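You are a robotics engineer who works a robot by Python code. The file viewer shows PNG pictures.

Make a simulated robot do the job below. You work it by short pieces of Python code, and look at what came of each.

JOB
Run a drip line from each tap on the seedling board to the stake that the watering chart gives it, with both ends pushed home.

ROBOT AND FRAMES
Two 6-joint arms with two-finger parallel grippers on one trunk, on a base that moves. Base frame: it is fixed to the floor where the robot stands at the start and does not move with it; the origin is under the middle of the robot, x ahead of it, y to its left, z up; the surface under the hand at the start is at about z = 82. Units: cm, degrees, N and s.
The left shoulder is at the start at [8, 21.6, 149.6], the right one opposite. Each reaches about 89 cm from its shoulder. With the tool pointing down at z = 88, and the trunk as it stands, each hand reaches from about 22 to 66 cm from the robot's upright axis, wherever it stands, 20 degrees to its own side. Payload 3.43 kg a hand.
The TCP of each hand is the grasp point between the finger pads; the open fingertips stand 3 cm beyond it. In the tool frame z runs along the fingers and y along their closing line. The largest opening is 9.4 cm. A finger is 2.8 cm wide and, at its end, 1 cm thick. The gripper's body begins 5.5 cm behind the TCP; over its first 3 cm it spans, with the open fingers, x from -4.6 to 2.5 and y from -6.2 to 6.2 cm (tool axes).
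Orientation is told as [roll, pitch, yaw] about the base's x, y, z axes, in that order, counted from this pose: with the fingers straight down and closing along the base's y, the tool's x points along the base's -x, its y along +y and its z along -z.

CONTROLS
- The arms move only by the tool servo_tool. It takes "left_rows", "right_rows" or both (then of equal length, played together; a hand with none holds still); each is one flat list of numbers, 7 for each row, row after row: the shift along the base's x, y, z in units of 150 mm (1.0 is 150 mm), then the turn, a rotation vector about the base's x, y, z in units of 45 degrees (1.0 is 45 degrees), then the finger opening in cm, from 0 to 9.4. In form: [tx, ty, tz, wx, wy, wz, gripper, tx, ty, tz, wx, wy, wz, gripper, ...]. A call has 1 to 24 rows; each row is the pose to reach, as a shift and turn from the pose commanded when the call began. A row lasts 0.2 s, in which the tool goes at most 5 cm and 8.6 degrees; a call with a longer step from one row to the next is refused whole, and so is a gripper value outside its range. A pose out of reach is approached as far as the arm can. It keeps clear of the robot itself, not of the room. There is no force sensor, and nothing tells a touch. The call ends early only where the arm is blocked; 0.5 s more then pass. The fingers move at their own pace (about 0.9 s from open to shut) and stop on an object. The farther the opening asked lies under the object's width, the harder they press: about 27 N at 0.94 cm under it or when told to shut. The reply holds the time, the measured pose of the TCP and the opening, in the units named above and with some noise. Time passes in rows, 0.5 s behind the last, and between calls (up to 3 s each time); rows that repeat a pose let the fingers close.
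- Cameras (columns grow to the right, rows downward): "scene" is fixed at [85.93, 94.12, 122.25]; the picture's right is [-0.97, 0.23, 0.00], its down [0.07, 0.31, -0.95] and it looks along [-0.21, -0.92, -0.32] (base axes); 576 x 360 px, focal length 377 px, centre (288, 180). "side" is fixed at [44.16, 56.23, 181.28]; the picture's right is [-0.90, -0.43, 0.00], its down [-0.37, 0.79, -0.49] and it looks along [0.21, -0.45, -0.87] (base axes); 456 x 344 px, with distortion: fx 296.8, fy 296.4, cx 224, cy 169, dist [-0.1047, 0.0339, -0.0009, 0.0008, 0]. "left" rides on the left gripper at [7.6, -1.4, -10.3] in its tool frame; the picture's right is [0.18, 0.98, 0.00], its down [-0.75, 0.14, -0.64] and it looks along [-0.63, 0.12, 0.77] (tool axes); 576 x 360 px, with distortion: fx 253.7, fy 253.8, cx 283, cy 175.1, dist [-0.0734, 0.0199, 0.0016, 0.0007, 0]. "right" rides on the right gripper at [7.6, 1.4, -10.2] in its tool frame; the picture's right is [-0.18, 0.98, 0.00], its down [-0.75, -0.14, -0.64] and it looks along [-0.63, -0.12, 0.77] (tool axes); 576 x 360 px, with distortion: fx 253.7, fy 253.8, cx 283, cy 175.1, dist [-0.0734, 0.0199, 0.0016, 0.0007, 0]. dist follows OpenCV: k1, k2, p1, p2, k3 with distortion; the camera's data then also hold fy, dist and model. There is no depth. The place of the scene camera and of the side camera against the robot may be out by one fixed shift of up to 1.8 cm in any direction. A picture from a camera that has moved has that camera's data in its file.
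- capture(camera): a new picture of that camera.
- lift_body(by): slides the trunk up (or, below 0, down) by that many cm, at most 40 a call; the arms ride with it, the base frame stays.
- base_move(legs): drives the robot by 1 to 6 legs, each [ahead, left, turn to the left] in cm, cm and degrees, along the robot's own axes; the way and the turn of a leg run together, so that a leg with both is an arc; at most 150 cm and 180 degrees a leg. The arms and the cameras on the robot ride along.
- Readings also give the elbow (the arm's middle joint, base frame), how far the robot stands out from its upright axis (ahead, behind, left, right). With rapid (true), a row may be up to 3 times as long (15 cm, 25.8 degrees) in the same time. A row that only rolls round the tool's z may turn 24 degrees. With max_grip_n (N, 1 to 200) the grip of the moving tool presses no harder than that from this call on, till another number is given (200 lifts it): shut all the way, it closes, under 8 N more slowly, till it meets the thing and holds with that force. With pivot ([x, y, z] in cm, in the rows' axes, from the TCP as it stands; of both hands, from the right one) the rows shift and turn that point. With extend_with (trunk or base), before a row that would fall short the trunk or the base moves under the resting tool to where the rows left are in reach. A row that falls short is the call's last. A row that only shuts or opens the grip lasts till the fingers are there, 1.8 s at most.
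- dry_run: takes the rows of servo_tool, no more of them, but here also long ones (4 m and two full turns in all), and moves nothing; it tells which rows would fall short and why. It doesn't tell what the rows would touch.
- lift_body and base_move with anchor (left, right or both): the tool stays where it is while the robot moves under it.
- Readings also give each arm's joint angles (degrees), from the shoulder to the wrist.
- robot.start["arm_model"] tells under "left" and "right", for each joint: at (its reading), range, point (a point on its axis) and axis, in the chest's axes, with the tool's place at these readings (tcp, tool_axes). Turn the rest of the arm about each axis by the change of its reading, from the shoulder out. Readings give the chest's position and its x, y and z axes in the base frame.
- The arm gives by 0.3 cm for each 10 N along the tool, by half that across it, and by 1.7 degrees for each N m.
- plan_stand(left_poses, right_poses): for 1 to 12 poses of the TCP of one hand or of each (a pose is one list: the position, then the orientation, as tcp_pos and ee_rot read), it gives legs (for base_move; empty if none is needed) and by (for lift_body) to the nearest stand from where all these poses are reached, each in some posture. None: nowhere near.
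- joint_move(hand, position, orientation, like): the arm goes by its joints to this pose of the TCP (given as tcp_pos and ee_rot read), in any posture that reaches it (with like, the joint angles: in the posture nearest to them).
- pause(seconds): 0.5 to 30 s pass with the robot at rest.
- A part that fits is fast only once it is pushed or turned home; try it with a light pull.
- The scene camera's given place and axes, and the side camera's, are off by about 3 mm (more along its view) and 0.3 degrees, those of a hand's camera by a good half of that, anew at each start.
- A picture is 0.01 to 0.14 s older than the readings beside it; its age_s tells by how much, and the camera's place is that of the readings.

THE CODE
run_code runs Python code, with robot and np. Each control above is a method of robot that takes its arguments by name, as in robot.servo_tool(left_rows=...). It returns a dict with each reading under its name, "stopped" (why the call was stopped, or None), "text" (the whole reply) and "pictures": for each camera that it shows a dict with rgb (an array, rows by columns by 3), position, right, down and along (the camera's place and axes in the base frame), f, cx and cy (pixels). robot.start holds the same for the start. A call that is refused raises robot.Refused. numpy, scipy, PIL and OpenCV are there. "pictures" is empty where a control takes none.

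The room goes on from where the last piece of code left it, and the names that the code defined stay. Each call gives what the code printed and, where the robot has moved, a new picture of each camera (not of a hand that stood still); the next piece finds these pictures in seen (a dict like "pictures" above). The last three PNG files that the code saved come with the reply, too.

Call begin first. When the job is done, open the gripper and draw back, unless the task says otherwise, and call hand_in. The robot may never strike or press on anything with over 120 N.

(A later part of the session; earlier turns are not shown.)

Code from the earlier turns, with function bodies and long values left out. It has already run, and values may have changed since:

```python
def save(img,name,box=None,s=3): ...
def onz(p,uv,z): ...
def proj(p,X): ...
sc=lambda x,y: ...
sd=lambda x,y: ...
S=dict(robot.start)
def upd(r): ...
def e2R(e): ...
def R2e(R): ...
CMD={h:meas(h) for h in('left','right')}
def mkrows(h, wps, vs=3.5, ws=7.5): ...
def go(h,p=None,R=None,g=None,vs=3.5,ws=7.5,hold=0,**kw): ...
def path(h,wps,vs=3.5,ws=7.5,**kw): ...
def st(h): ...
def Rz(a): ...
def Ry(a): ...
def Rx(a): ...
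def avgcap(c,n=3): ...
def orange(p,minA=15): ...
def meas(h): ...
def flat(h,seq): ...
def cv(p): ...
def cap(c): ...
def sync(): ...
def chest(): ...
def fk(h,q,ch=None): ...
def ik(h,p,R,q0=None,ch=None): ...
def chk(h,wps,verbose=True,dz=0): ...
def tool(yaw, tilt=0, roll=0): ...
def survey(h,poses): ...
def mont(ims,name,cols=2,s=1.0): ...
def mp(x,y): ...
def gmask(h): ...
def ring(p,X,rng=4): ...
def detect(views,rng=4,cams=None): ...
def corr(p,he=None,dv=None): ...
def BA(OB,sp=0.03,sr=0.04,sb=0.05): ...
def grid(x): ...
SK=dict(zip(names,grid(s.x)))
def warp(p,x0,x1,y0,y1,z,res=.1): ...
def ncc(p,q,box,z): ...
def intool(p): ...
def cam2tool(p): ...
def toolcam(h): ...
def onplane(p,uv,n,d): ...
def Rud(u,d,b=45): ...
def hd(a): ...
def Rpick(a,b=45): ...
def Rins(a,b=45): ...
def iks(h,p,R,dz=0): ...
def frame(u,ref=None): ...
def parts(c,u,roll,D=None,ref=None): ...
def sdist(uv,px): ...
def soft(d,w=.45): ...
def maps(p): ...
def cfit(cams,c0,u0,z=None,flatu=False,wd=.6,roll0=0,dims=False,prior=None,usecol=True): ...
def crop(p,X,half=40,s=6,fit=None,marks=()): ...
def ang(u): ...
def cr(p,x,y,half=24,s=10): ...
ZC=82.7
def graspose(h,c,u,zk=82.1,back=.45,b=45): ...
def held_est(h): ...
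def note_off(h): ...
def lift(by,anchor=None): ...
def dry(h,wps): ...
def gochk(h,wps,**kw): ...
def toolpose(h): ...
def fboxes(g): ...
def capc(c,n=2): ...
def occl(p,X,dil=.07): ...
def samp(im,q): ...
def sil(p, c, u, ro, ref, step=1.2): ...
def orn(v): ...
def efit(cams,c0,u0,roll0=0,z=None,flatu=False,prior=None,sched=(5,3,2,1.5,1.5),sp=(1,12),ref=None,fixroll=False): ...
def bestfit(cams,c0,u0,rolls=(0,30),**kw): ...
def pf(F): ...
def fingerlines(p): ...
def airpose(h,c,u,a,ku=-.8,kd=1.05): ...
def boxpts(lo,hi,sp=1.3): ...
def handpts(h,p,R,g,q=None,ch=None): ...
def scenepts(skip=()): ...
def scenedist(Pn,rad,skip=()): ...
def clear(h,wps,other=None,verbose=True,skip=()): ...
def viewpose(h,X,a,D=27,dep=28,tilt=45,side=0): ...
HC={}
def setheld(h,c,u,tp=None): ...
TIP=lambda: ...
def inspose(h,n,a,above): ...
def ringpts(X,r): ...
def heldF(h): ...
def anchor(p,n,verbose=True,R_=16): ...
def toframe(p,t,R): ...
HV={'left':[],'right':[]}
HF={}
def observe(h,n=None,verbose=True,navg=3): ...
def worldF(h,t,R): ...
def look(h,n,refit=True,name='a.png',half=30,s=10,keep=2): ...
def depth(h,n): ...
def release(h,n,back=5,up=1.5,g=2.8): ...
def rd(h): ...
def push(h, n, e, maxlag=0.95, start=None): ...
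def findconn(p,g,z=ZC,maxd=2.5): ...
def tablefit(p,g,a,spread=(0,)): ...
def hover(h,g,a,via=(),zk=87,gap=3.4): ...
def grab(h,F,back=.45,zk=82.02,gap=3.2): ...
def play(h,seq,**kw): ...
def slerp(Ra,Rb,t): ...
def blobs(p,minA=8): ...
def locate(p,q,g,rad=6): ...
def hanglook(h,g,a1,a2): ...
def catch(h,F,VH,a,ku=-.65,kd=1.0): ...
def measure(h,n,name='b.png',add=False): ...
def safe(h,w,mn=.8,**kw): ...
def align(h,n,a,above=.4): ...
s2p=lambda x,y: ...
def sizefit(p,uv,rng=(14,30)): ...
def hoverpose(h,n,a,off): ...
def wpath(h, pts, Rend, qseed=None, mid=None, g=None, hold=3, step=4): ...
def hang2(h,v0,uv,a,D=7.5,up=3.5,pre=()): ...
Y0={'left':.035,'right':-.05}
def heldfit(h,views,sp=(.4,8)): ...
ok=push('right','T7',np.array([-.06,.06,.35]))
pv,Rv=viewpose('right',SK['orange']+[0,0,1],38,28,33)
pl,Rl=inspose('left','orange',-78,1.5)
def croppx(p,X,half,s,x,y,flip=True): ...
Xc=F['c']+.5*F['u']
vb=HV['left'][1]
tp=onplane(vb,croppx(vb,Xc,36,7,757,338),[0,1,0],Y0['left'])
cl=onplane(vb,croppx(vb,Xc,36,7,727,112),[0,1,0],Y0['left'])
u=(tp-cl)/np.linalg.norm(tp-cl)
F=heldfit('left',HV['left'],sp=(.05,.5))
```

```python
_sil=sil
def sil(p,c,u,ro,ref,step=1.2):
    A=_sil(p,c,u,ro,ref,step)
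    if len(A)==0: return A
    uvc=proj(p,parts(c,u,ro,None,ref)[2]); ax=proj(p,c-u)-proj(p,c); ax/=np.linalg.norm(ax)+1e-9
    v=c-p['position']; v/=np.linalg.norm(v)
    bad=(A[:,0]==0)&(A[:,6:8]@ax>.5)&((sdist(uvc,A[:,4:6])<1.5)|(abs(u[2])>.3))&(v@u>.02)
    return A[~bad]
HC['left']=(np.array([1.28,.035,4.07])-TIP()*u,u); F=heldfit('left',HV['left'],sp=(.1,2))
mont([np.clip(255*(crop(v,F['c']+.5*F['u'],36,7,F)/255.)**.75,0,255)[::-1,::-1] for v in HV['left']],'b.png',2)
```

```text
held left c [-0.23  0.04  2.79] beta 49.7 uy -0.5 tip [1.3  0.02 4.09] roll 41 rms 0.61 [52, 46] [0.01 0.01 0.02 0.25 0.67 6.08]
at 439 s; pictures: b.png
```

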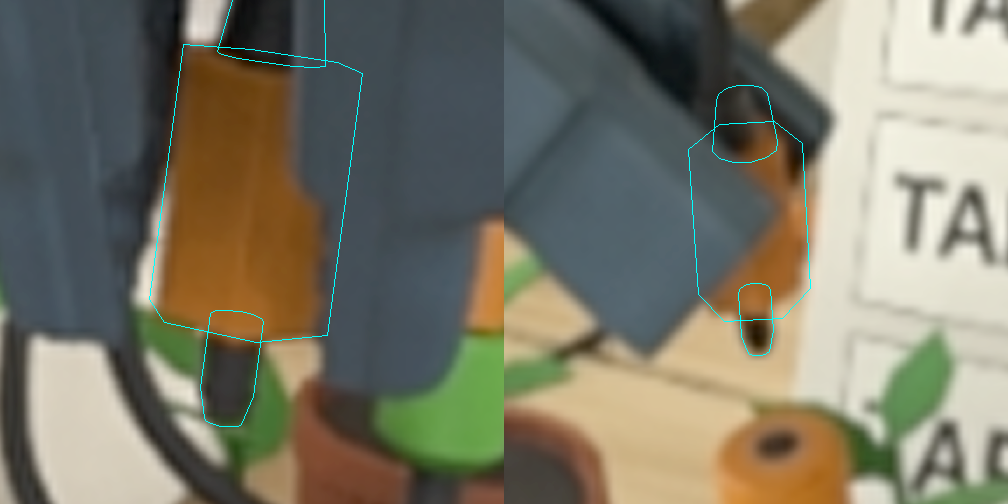

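```python
def sethb(h,tip,beta):
    u=np.array([np.sin(np.radians(beta)),0,np.cos(np.radians(beta))]); tip=np.array(tip,float); HC[h]=(tip-TIP()*u,u); HF[h]=dict(HF[h],c=HC[h][0],u=u,tip=tip,ref=np.array([0,1.,0]))
sethb('left',[1.29,.03,4.08],47)
e,W,ab=align('left','orange',-78)
```

```text
clear left 5 {'sock': (1.4, 1), 'table': (13.6, 1), 'board': (11.8, 1), 'chart': (12.0, 1), 'hand': (6.4, 0)}
held left c [-0.17  0.03  2.66] beta 45.7 uy -0.6 tip [1.27 0.01 4.07] roll 54 rms 0.6 [53, 50, 50] [0.01 0.01 0.01 0.29 0.49 1.94]
tip-socket [ 0.02 -0.03  0.39] axis [-0.8 -1.6] tool-cmd [ 0.05  0.01 -0.02] anch 2 2
at 440 s; pictures: scene, left, side, a.png
```

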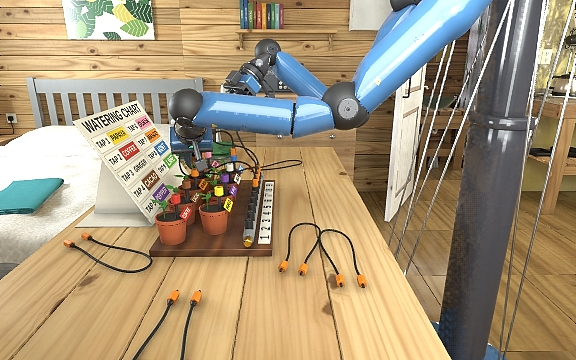

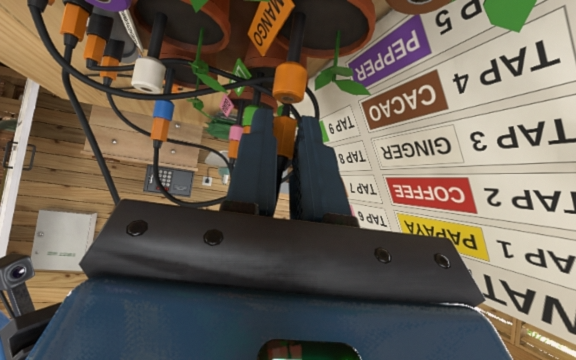

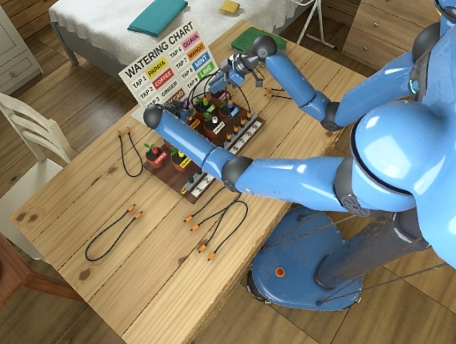

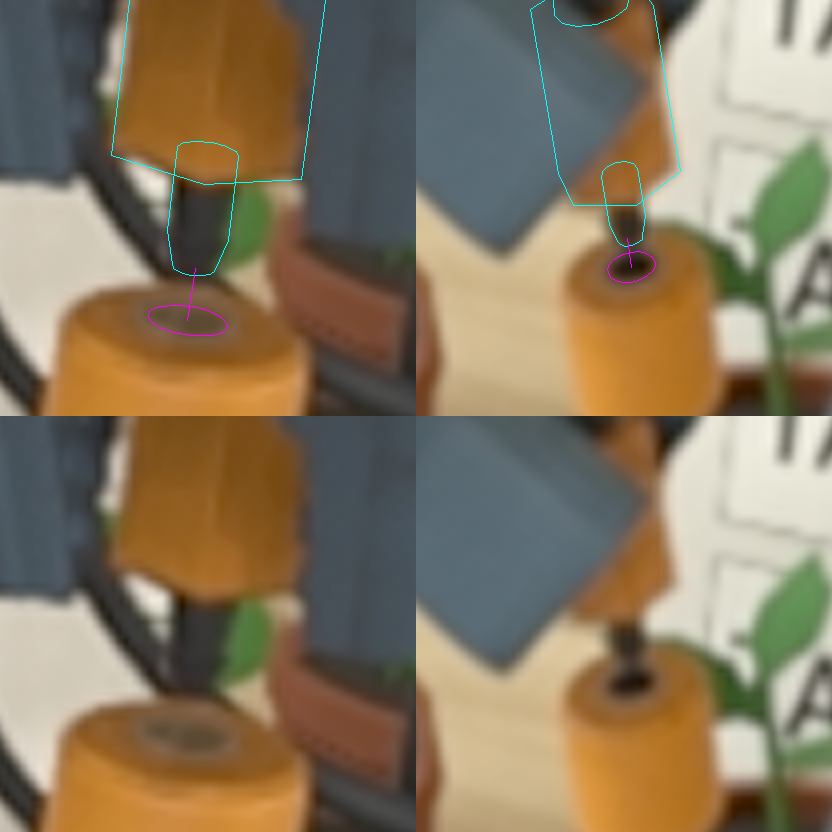

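```python
ok=push('left','orange',e*[.5,.5,1]); print(ok)
```

```text
cmd depth 0.55 real 0.26 lag [-0.07  0.09  0.29] gap 1.44
cmd depth 1.15 real 0.53 lag [-0.08  0.05  0.62] gap 1.44
cmd depth 1.45 real 1.02 lag [0.05 0.09 0.43] gap 1.44
cmd depth 1.60 real 1.00 lag [0.04 0.01 0.6 ] gap 1.44
cmd depth 0.73 real 0.95 lag [ 0.05 -0.02 -0.22] gap 1.44
cmd depth 1.00 real 0.93 lag [0.02 0.05 0.07] gap 1.44
True
at 446 s; pictures: scene, left, side, b.png
```

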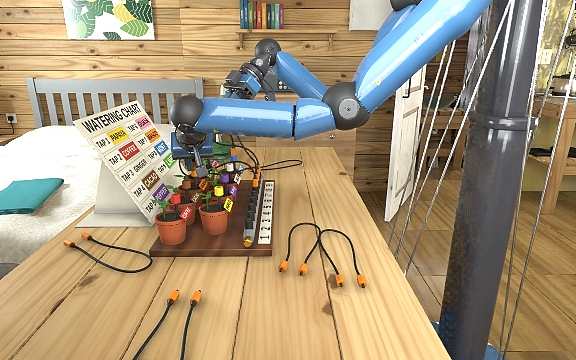

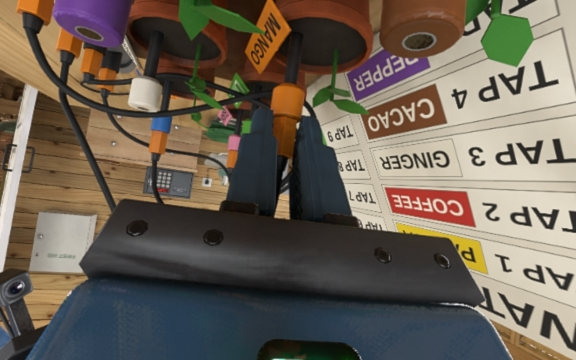

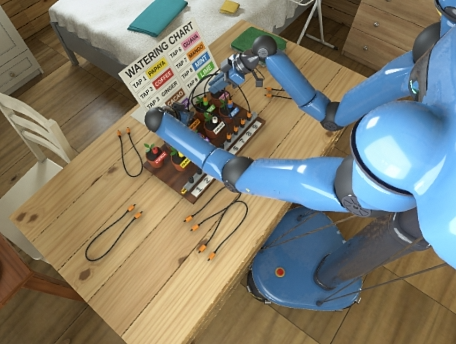

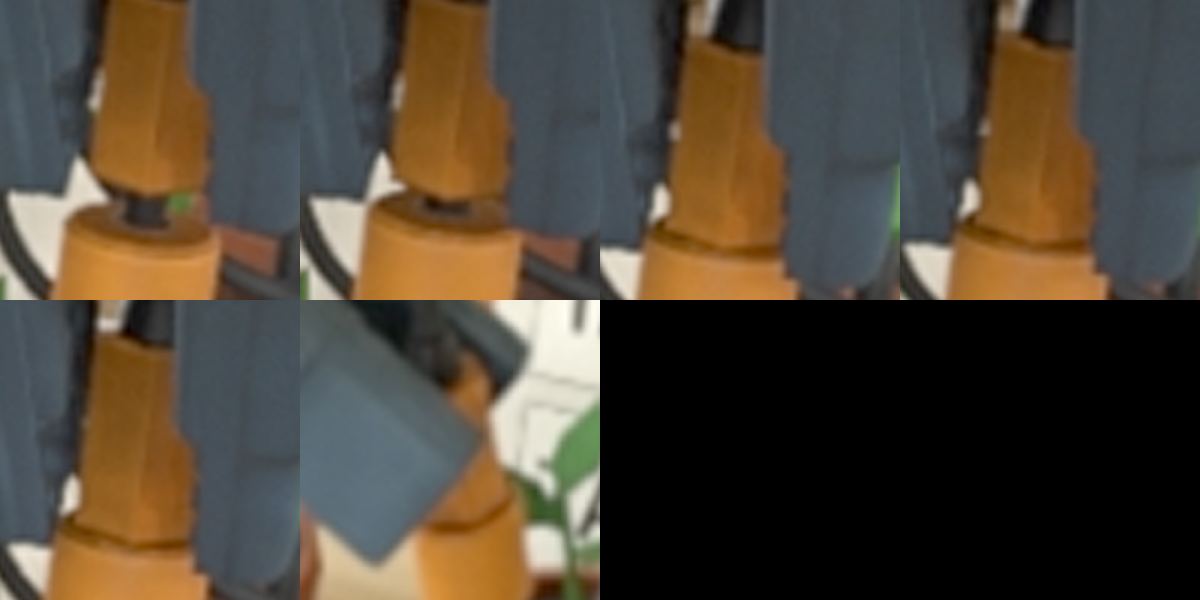

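```python
p,R=CMD['right']; safe('right',[(p-5*R[:,2]-5*hd(38),None,None,1)],vs=1.5)
release('left','orange',3,3)
safe('left',[(CMD['left'][0]+[-2,7,3],Rins(-70),None),([72,44,103],Rins(-50),3.4,1)],vs=2.5)
safe('right',[([66,-20,106],Rins(30),3.4,1)],vs=2.5)
s1=capc('scene',2); s2=capc('side',2)
save(s1,'a.png',(130,90,390,300),4); save(s2,'b.png',(110,60,360,270),4)
```

```text
clear right 5 {'sock': (10.3, 0), 'table': (16.8, 3), 'board': (23.1, 0), 'chart': (25.9, 0), 'hand': (9.0, 0)}
clear left 14 {'sock': (4.3, 1), 'table': (16.0, 0), 'board': (14.2, 0), 'chart': (13.7, 0), 'hand': (17.2, 0)}
clear right 11 {'sock': (12.4, 0), 'table': (15.7, 3), 'board': (20.9, 8), 'chart': (31.3, 0), 'hand': (31.1, 0)}
at 456 s; pictures: scene, right, left, side, a.png, b.png
```

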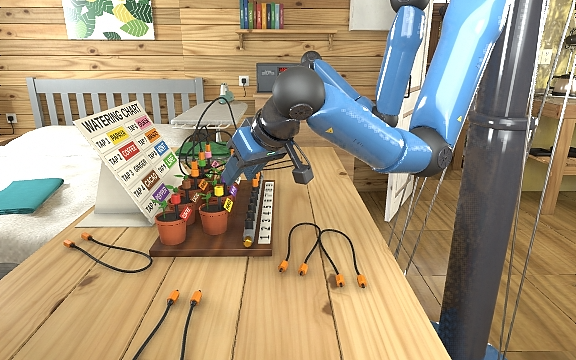

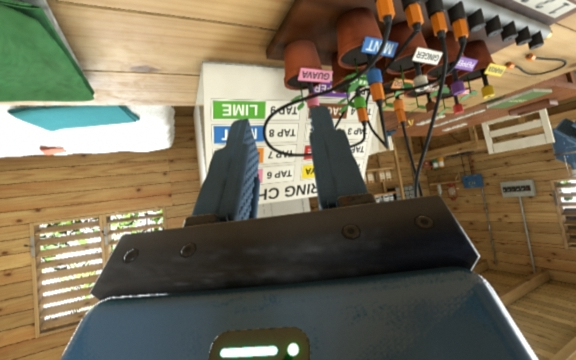

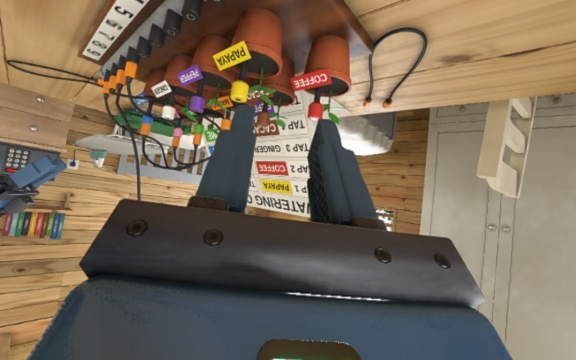

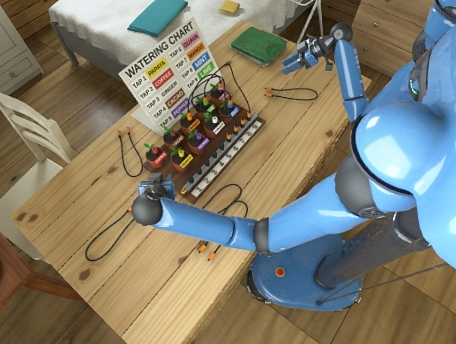

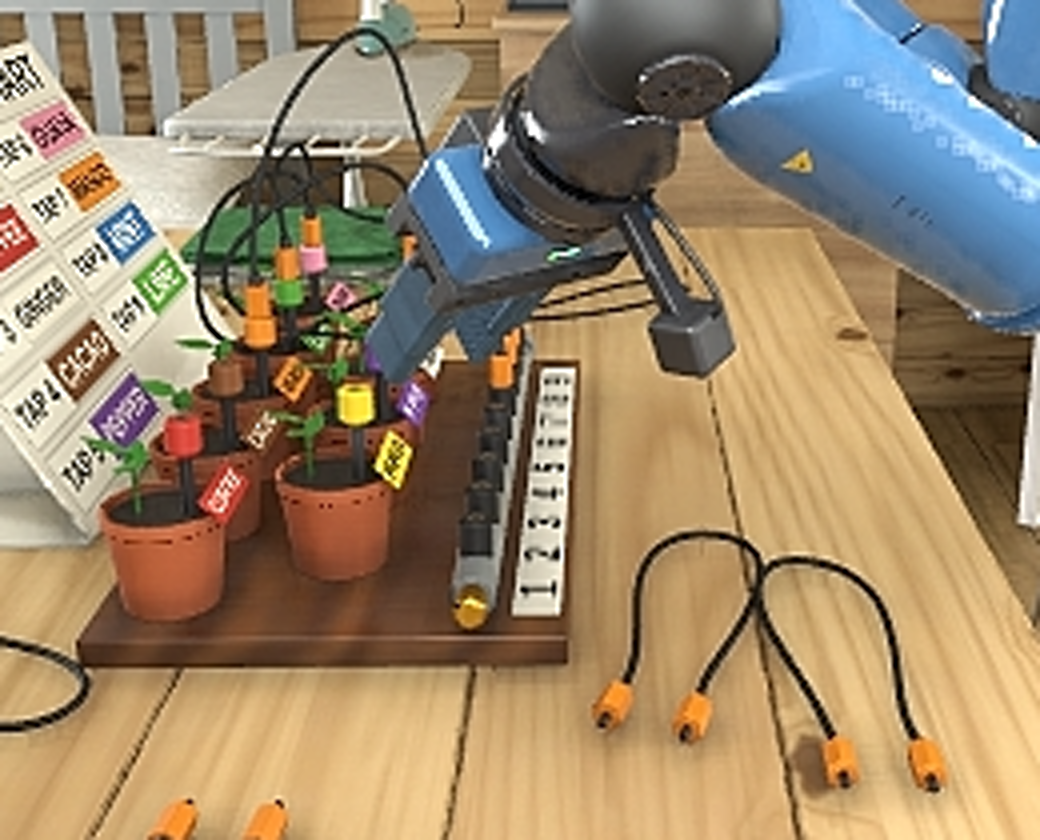

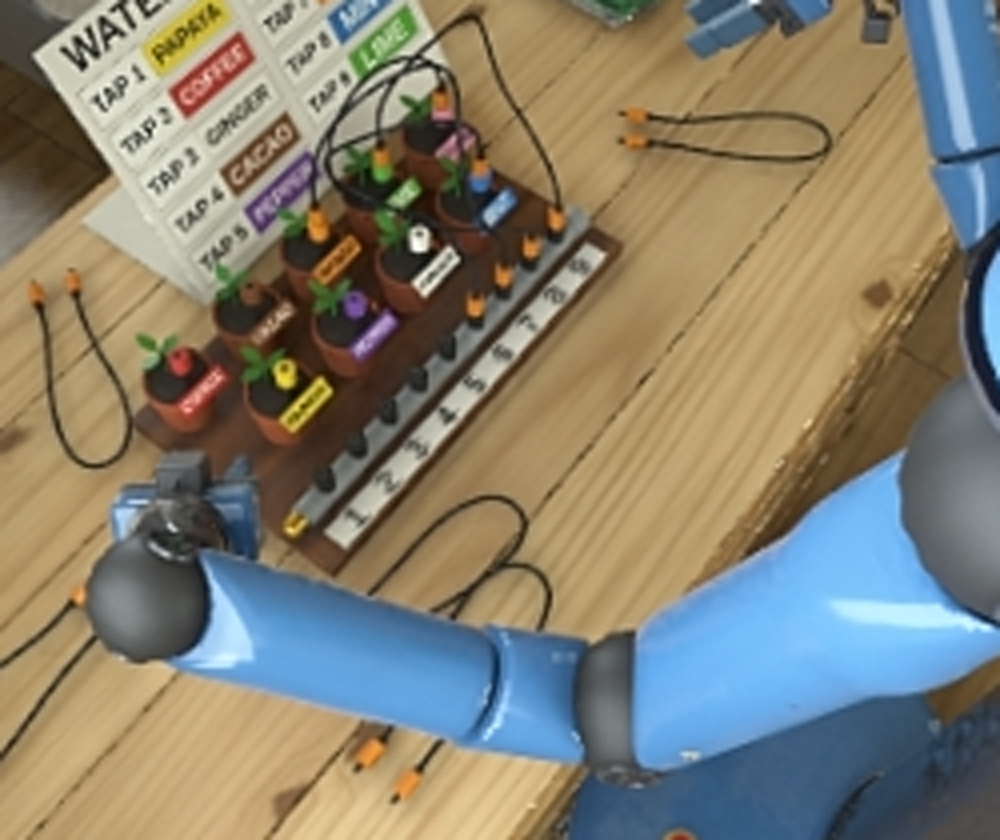

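```python
c1=onz(s2,s2p(634,142),ZC); t1=onz(s2,s2p(617,142),ZC); c2=onz(s2,s2p(634,116),ZC); print(c1,ang(t1-c1),c2)
p,R=graspose('right',c1,hd(35),90); print(iks('right',p,R))
w=wpath('right',[[68,-24,100],p],R,g=3.4,hold=0)
F=hover('right',c1,35,w)
```

```text
[ 73.5  -22.52  82.7 ] 37.22787699147372 [ 75.69 -25.97  82.7 ]
[([33.0, 8.0, 0.0, 95.0, 41.0, -85.0, 115.0], 30)]
clear right 34 {'sock': (15.6, 30), 'table': (5.2, 30), 'board': (11.8, 30), 'chart': (18.9, 30), 'hand': (31.1, 0)}
c [ 73.42 -22.39  82.7 ] u [0.85 0.52 0.  ] az 31.2 roll -20 rms 0.21 n [97] sd [ 0.01  0.01  1.   12.    0.31  0.96]
at 462 s; pictures: scene, right, side, a.png
```

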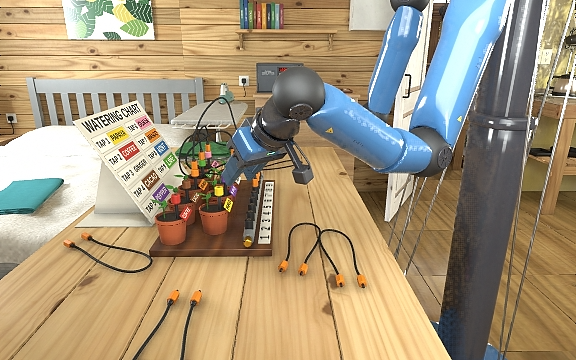

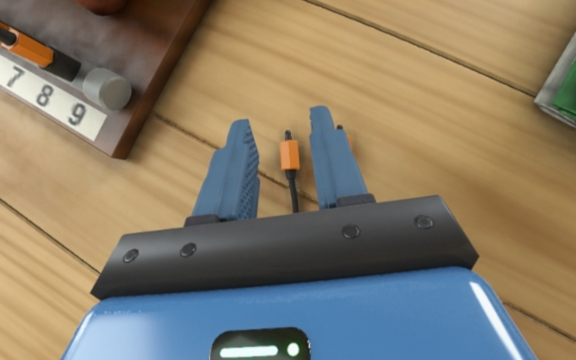

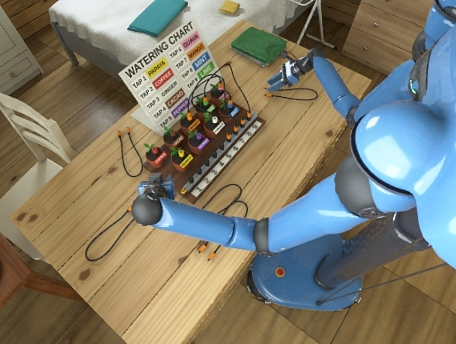

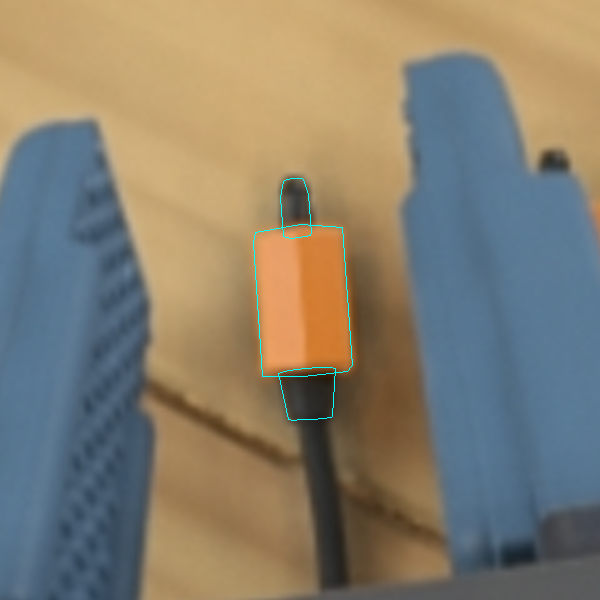

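```python
grab('right',F,back=.35,zk=81.95); assert S['right_finger_gap']>1.1
lift(10,'left')
w=wpath('right',[[62,-28,108],[59,-18,111],[60,2,112],[59,17,124.3]],Rins(25),mid=[15,-108,60])
clear('right',w); chk('right',w); print(dry('right',w)['text'])
```

```text
c [ 73.38 -22.25  82.7 ] u [0.85 0.52 0.  ] az 31.4 roll -20 rms 0.31 n [116] sd [ 0.01  0.01  1.   12.    0.27  0.86]
gap 1.4 (array([-0.62,  0.  ,  2.72]), array([0.71, 0.  , 0.71]))
chest z 149.22 {'left': array([-0.05,  0.01,  0.22]), 'right': array([0.02, 0.02, 0.1 ])}
clear right 37 {'sock': (19.4, 0), 'table': (16.1, 0), 'board': (19.4, 0), 'chart': (26.5, 0), 'hand': (18.2, 33)}
chk right n 27 worst margin 5.4 (22, array([ -41.,    4.,    0.,  142.,  -12., -105.,   18.])) end q [ -47.    7.    0.  141.  -16. -105.   12.] elbow z 112.8 jump 9
every row is in reach
at 469 s; pictures: scene, right, side, a.png
```

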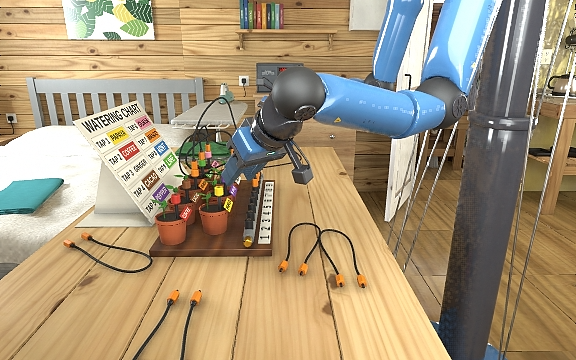

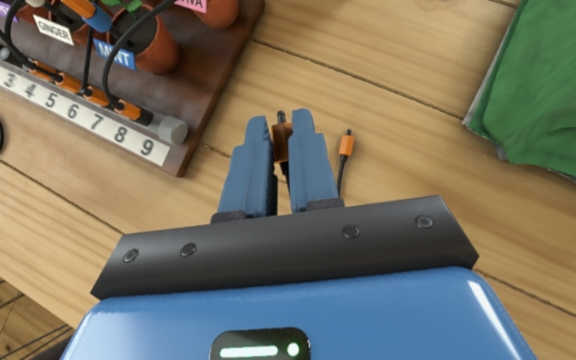

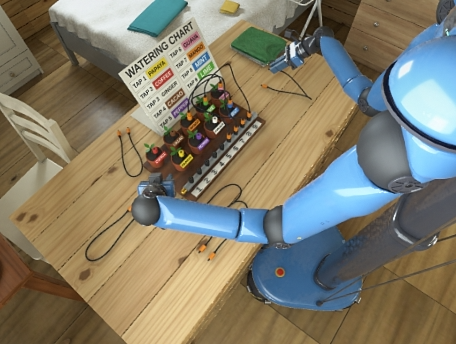

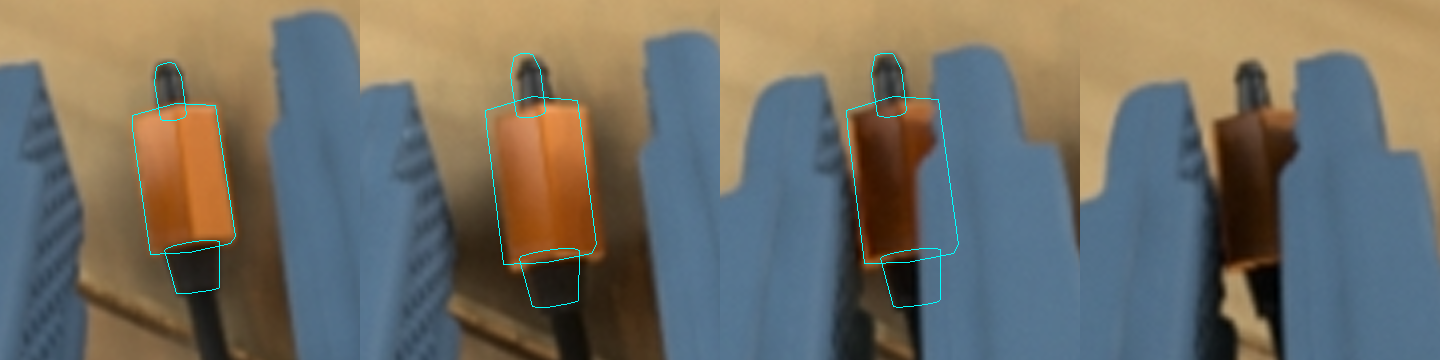

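```python
gochk('right',w,vs=2.1,ws=6); note_off('right')
safe('left',[([64,35,97],Rins(-78),6,3)]); upd(robot.pause(seconds=3))
v0=capc('left',2); s1=capc('scene',2); s2=capc('side',2)
print([b for b in blobs(v0,150) if b[0][0]<350 and b[0][1]<200])
```

```text
clear left 9 {'sock': (7.2, 5), 'table': (12.2, 5), 'board': (10.4, 5), 'chart': (30.2, 4), 'hand': (18.1, 2)}
[(array([301.55, 119.28]), np.int32(186)), (array([320.76, 132.88]), np.int32(154)), (array([273.16, 140.37]), np.int32(463))]
at 485 s; pictures: scene, right, left, side
```

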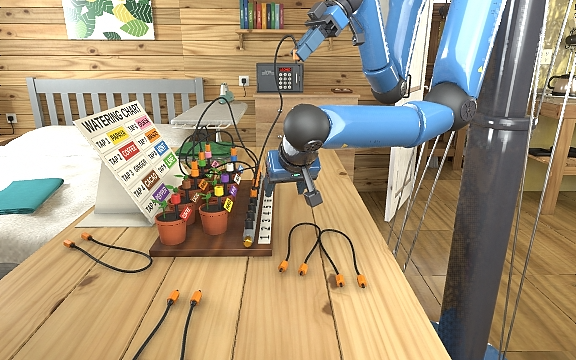

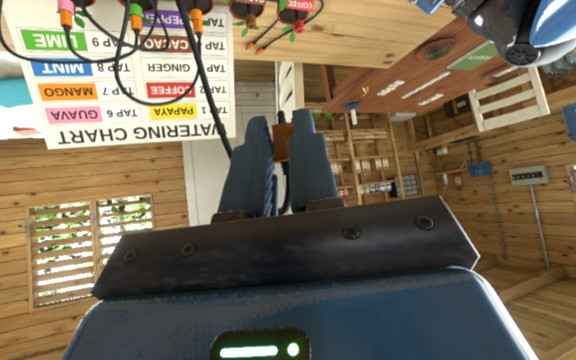

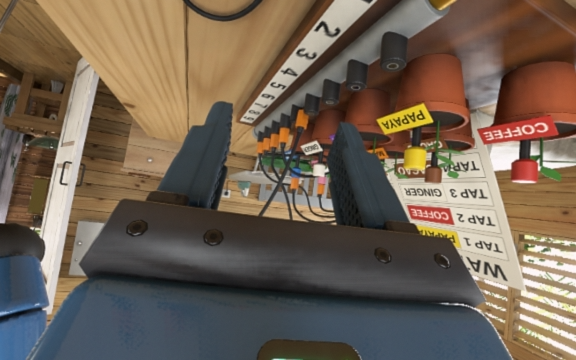

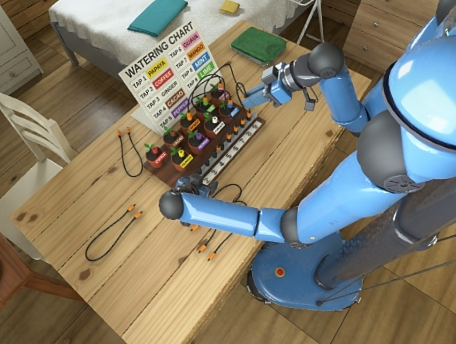

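```python
pf(sizefit(v0,(301.5,119.3),(24,38)))
w=[([58,17,126],tool(35,48),None),([55,17,125],tool(68,48),None,3)]; chk('right',w)
safe('right',w,vs=1,ws=3); upd(robot.pause(seconds=4))
v0=capc('left',2); s1=capc('scene',2); s2=capc('side',2)
print([b for b in blobs(v0,150) if b[0][0]<350 and b[0][1]<200]); save(v0,'a.png',(130,0,430,220),3)
```

```text
c [71.19 18.69 89.06] u [ 0.07 -0.01 -1.  ] az -10.2 roll -16 rms 0.29 n [54] sd [0.21 0.48 0.2  1.45 3.47 5.6 ]
chk right n 7 worst margin 0.6 (1, array([ -38.,    5.,    0.,  146.,    6., -103.,   -4.])) end q [ -29.    4.    0.  145.   29. -106.  -20.] elbow z 113.3 jump 12
clear right 10 {'sock': (33.3, 0), 'table': (29.6, 5), 'board': (38.8, 6), 'chart': (50.6, 0), 'hand': (18.7, 0)}
chk right n 7 worst margin 0.6 (1, array([ -38.,    5.,    0.,  146.,    6., -103.,   -4.])) end q [ -29.    4.    0.  145.   29. -106.  -20.] elbow z 113.3 jump 12
[(array([266.18,  88.49]), np.int32(405)), (array([320.7 , 132.96]), np.int32(165)), (array([273.21, 140.43]), np.int32(469))]
at 493 s; pictures: scene, right, side, a.png
```

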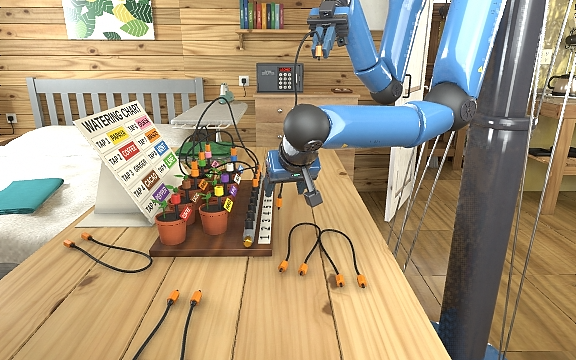

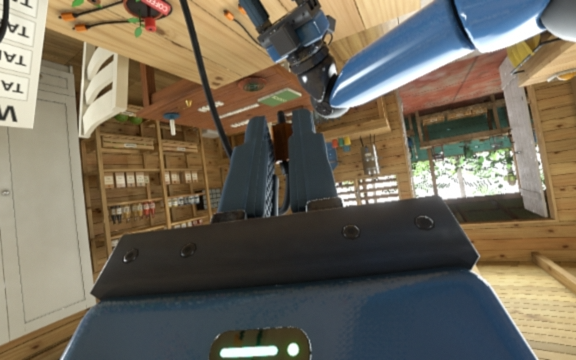

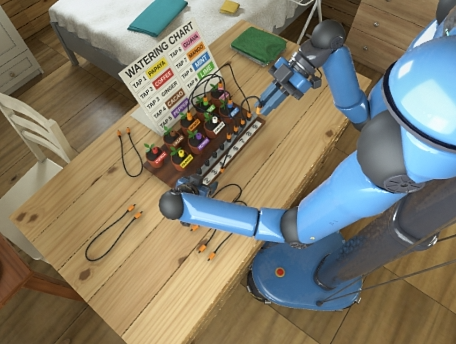

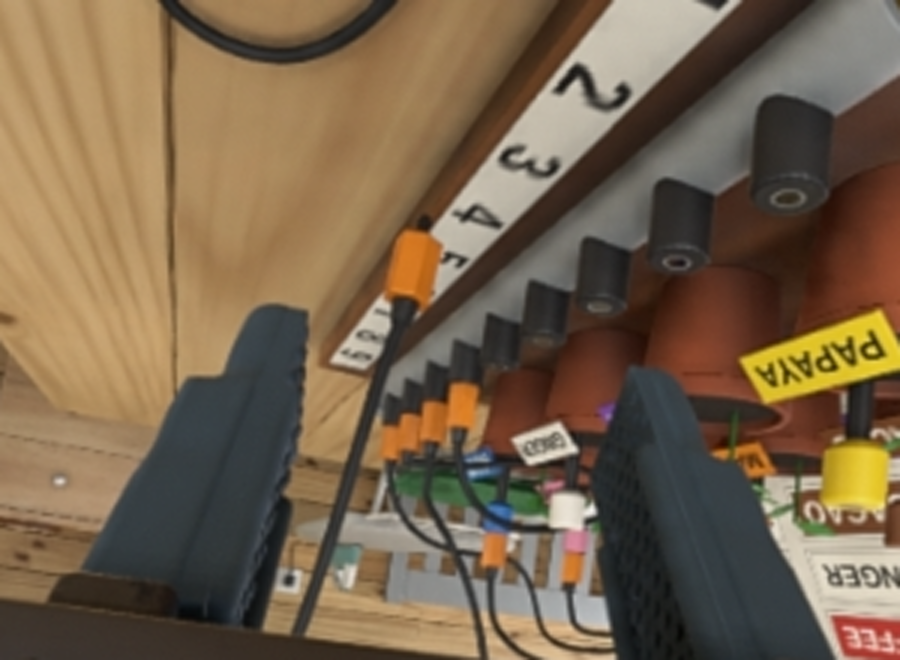

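```python
F,VH=hang2('left',v0,(266.2,88.5),-56)
```

```text
c [65.25 23.6  88.66] u [ 0.09  0.01 -1.  ] az 3.8 roll 3 rms 0.41 n [74] sd [0.08 0.33 0.17 0.63 1.79 3.01]
clear left 7 {'sock': (6.4, 1), 'table': (7.1, 3), 'board': (5.5, 3), 'chart': (29.9, 2), 'hand': (20.1, 0)}
c [65.26 23.55 88.67] u [ 0.07 -0.02 -1.  ] az -16.0 roll 5 rms 0.39 n [70, 87] sd [0.01 0.02 0.01 0.55 0.88 1.56]
at 494 s; pictures: scene, left, side, a.png
```

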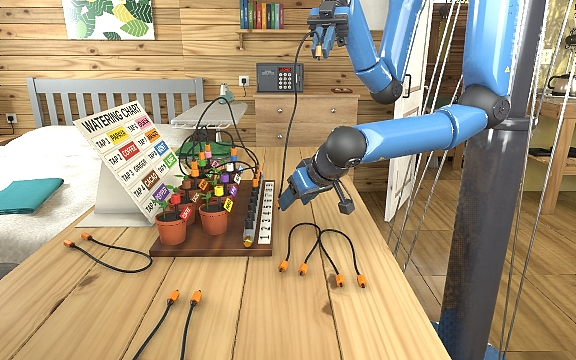

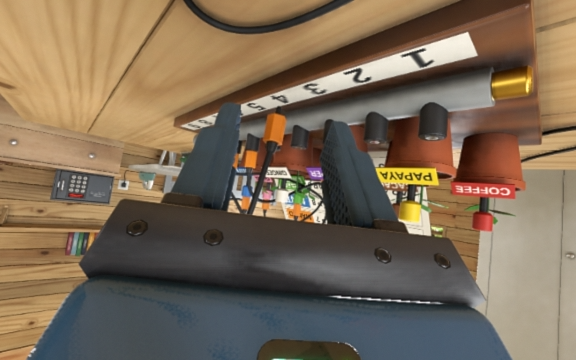

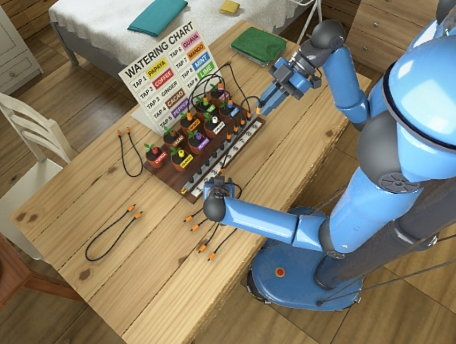

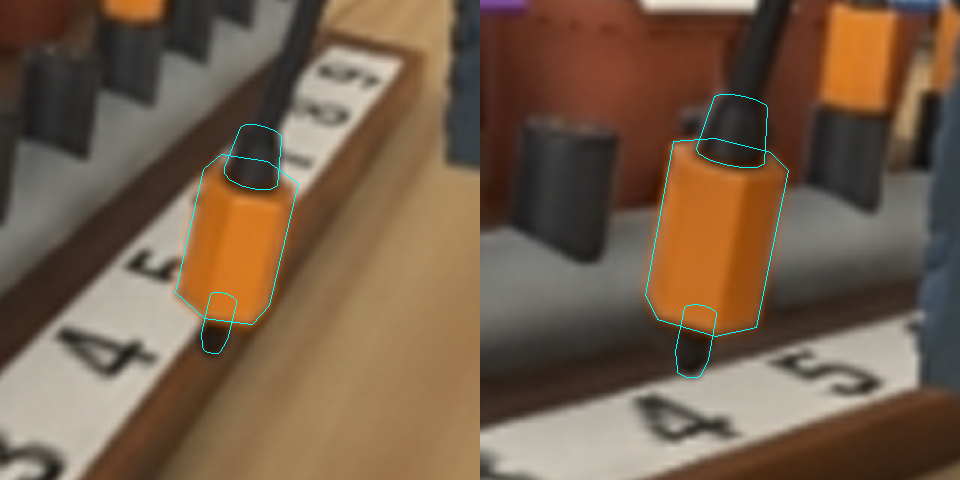

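```python
catch('left',F,VH,-56)
pr,Rr=inspose('right','T3',50,1.5); pl,Rl=viewpose('left',SK['T3']+[0,0,1],-75,27,26)
safe('left',[(CMD['left'][0]+[0,3,6],None,None),(pl,Rl,None)],vs=2)
safe('right',[([60,17,114],tool(55,45),None),(pr+[-3,-1,4],Rr,None),(pr,Rr,None,3)],vs=2.5)
F=measure('right','T3')
```

```text
clear left 8 {'sock': (3.6, 4), 'table': (5.0, 1), 'board': (3.6, 3), 'chart': (26.7, 4), 'hand': (20.8, 4)}
c [65.3  23.43 88.58] u [ 0.11 -0.21 -0.97] az -62.8 roll 38 rms 0.72 n [64, 78, 70, 5] sd [0.01 0.02 0.01 0.79 1.11 1.58]
gap 1.27 (array([-0.23,  0.  ,  2.75]), array([ 0.71, -0.  ,  0.71]))
clear left 8 {'sock': (5.3, 0), 'table': (6.1, 0), 'board': (5.2, 0), 'chart': (28.1, 7), 'hand': (18.2, 7)}
clear right 19 {'sock': (2.0, 15), 'table': (8.1, 15), 'board': (6.3, 15), 'chart': (22.3, 15), 'hand': (8.2, 15)}
anchor right [ 0.01  0.05 -0.  ] [('T2', np.float64(0.75), [0.1, -0.0]), ('T3', np.float64(0.88), [-0.0, -0.1]), ('T4', np.float64(0.89), [-0.0, 0.1]), ('T5', np.float64(0.93), [0.0, 0.2])]
anchor left [ 0.01  0.04 -0.05] [('T1', np.float64(0.93), [-0.1, -0.1]), ('T2', np.float64(0.83), [0.1, -0.0]), ('yellow', np.float64(0.74), [0.3, -0.1])]
held right c [-0.56 -0.04  2.78] beta 46.1 uy 0.2 tip [ 0.89 -0.03  4.17] roll 11 rms 0.29 [46, 39] [0.01 0.01 0.02 0.24 0.81 3.32]
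at 509 s; pictures: scene, right, left, side, a.png, b.png
```

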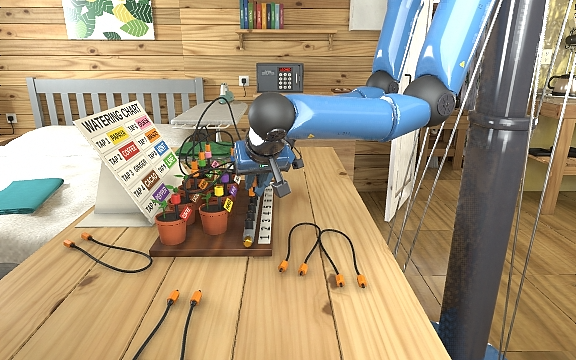

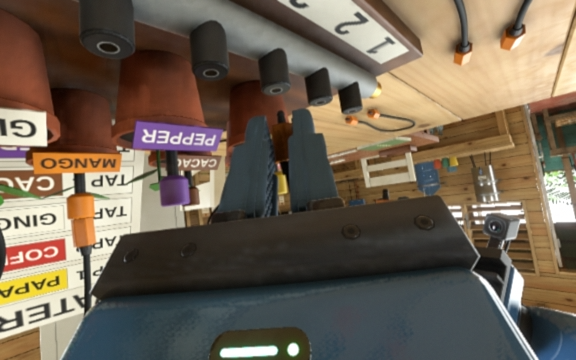

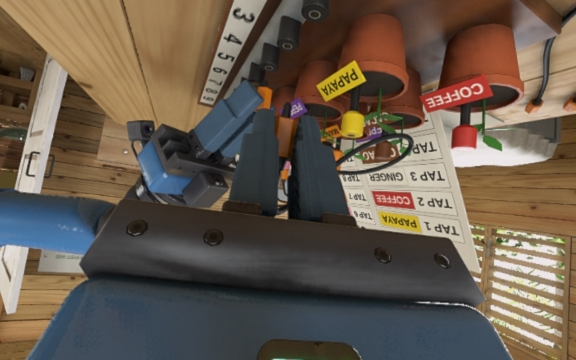

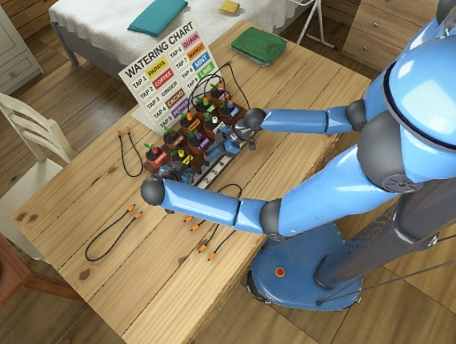

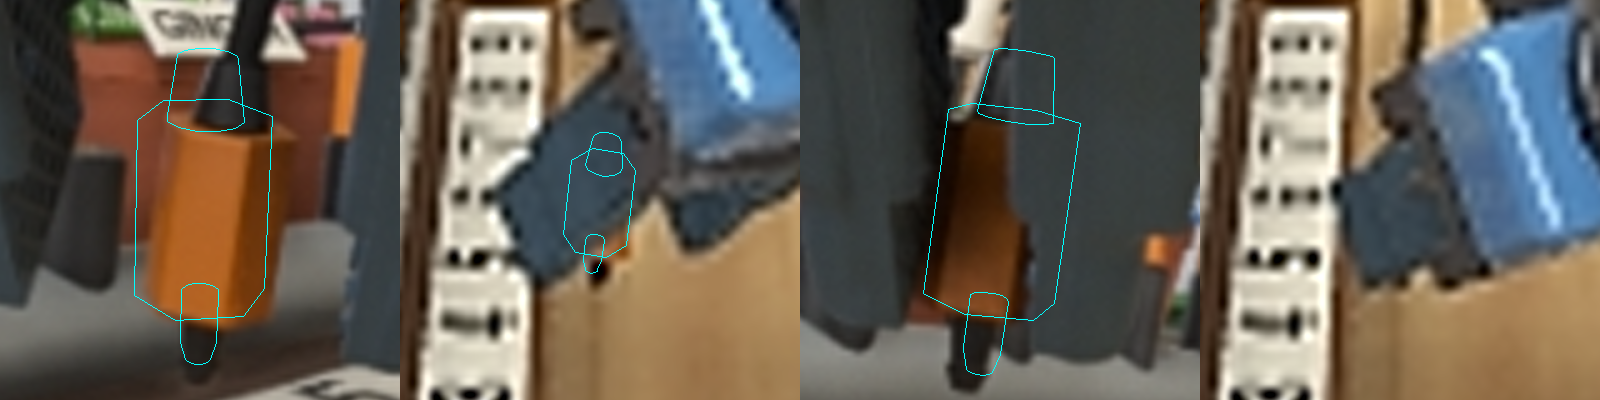

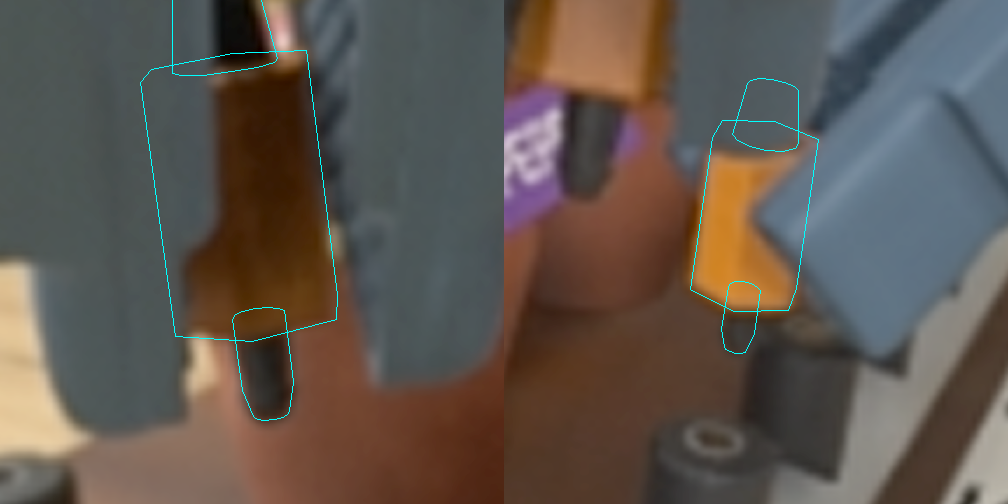

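```python
e,W,ab=align('right','T3',45)
```

```text
clear right 5 {'sock': (1.4, 1), 'table': (7.1, 1), 'board': (5.3, 1), 'chart': (22.0, 1), 'hand': (7.5, 1)}
held right c [-0.58 -0.06  2.81] beta 46.0 uy 0.8 tip [ 0.87 -0.03  4.2 ] roll 8 rms 0.4 [42, 46, 42] [0.01 0.01 0.01 0.35 0.59 2.18]
tip-socket [-0.04  0.05  0.4 ] axis [-0.5  0.6] tool-cmd [-0.07  0.03  0.02] anch 2 4
at 510 s; pictures: scene, right, side, a.png
```

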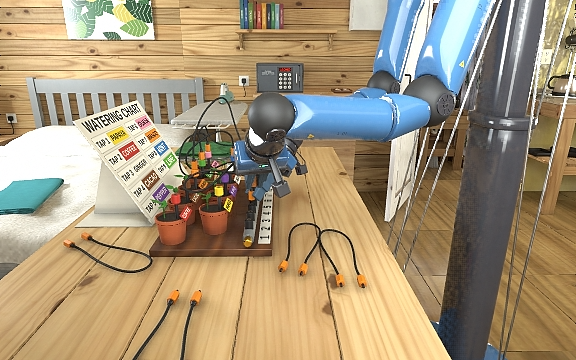

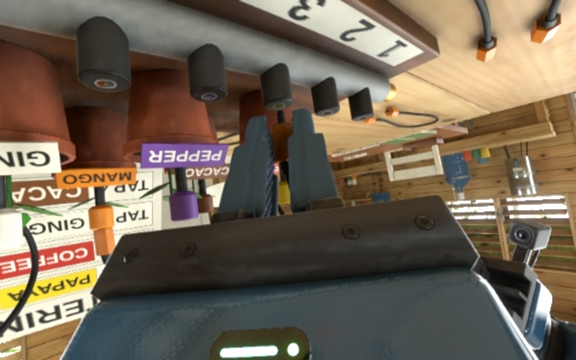

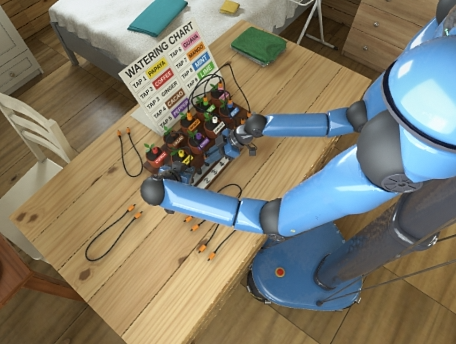

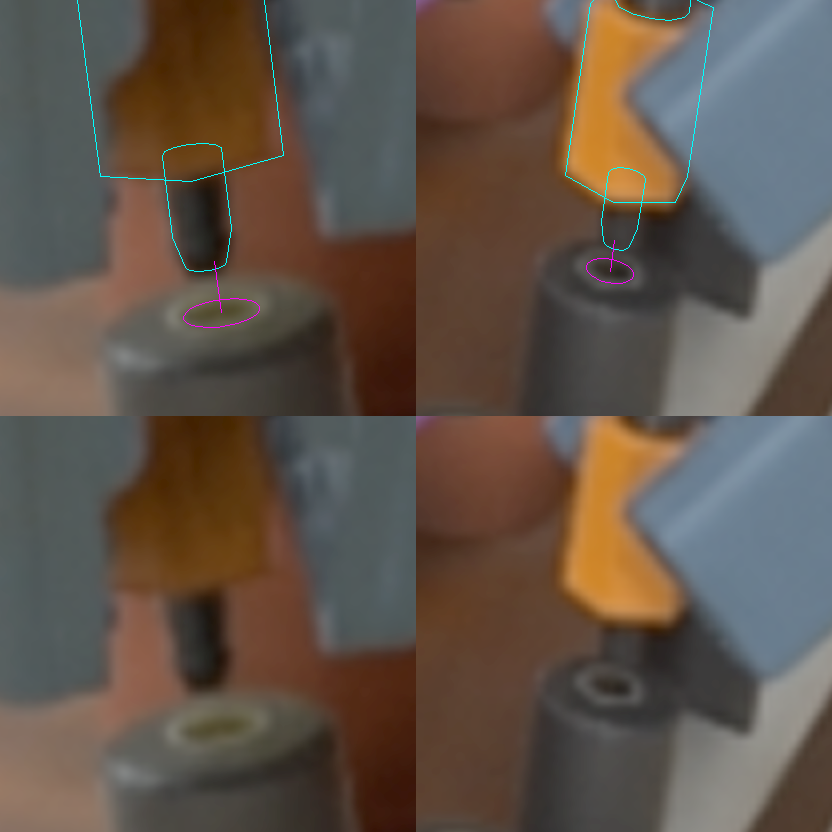

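```python
ok=push('right','T3',e); print(ok)
```

```text
cmd depth 0.55 real 0.27 lag [-0.07 -0.01  0.28] gap 1.39
cmd depth 1.15 real 0.62 lag [-0.17 -0.01  0.53] gap 1.39
cmd depth 1.45 real 1.00 lag [0.01 0.02 0.45] gap 1.38
cmd depth 1.60 real 1.05 lag [-0.04  0.02  0.55] gap 1.38
cmd depth 0.78 real 0.95 lag [ 0.1   0.03 -0.17] gap 1.38
cmd depth 1.05 real 0.94 lag [0.03 0.19 0.11] gap 1.38
True
at 518 s; pictures: scene, right, side, b.png
```

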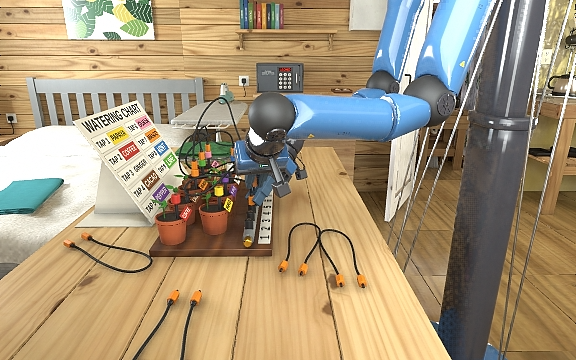

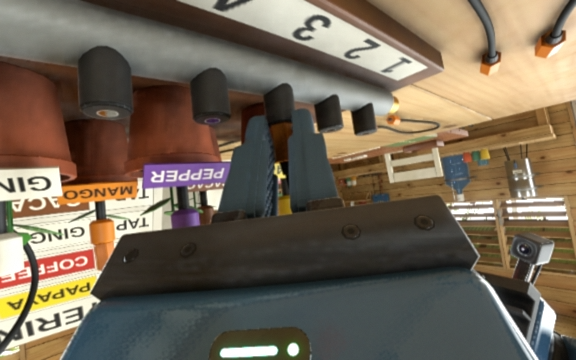

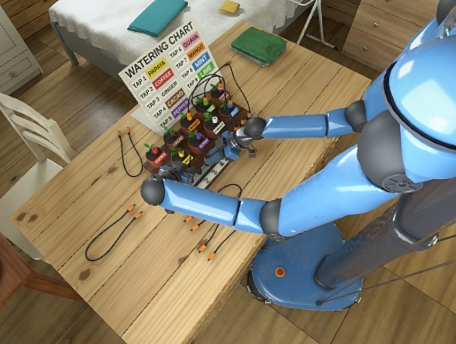

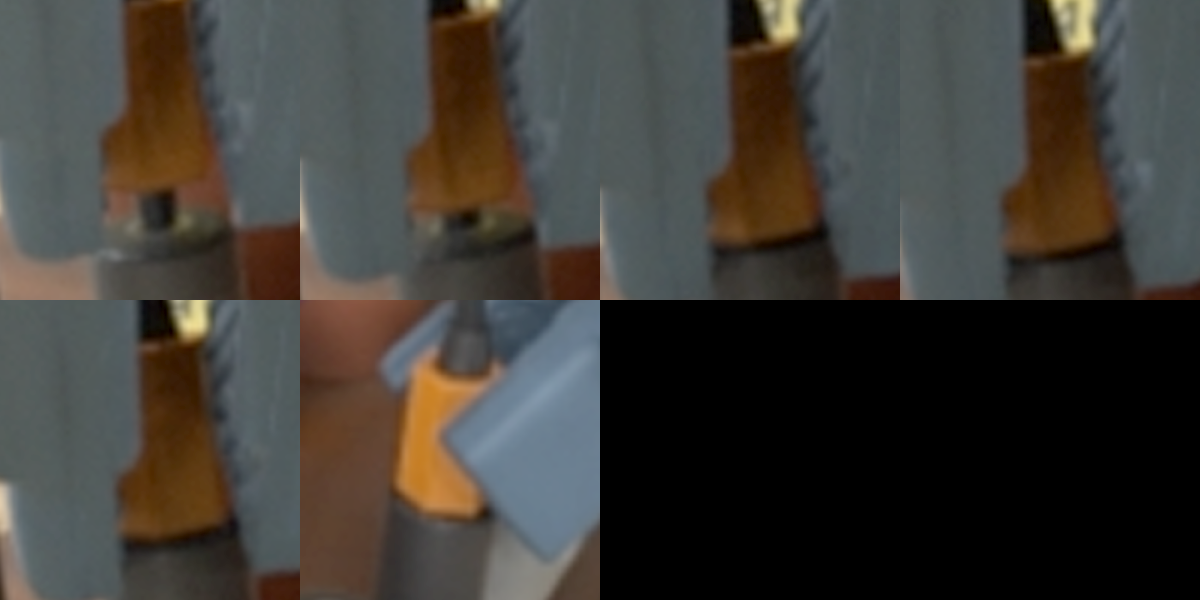

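```python
release('right','T3',5,1.5,2.6)
X=np.array([66,19,99.]); pv,Rv=viewpose('right',X,60,26,22)
safe('right',[([62,10,98],Rins(55),1.5),(pv,Rv,None,2)],vs=2.5)
pl,Rl=inspose('left','white',-70,0); pl=pl+X-[0,0,1]-SK['white']
safe('left',[(CMD['left'][0]+[-1,-3,4],None,None),(pl,Rl,None,3)],vs=2)
HC['left']=(np.array([-.1,.035,3.0]),HC['left'][1])
F=measure('left',None)
```

```text
clear right 11 {'sock': (4.3, 0), 'table': (8.3, 0), 'board': (6.5, 0), 'chart': (26.6, 0), 'hand': (13.6, 0)}
clear left 11 {'sock': (7.4, 0), 'table': (15.4, 0), 'board': (13.6, 0), 'chart': (28.7, 0), 'hand': (8.1, 7)}
held left c [-0.23  0.04  2.9 ] beta 59.3 uy -0.1 tip [1.5  0.04 3.93] roll -4 rms 0.55 [59, 40] [0.01 0.01 0.02 0.25 0.83 3.46]
at 527 s; pictures: scene, right, left, side, b.png
```

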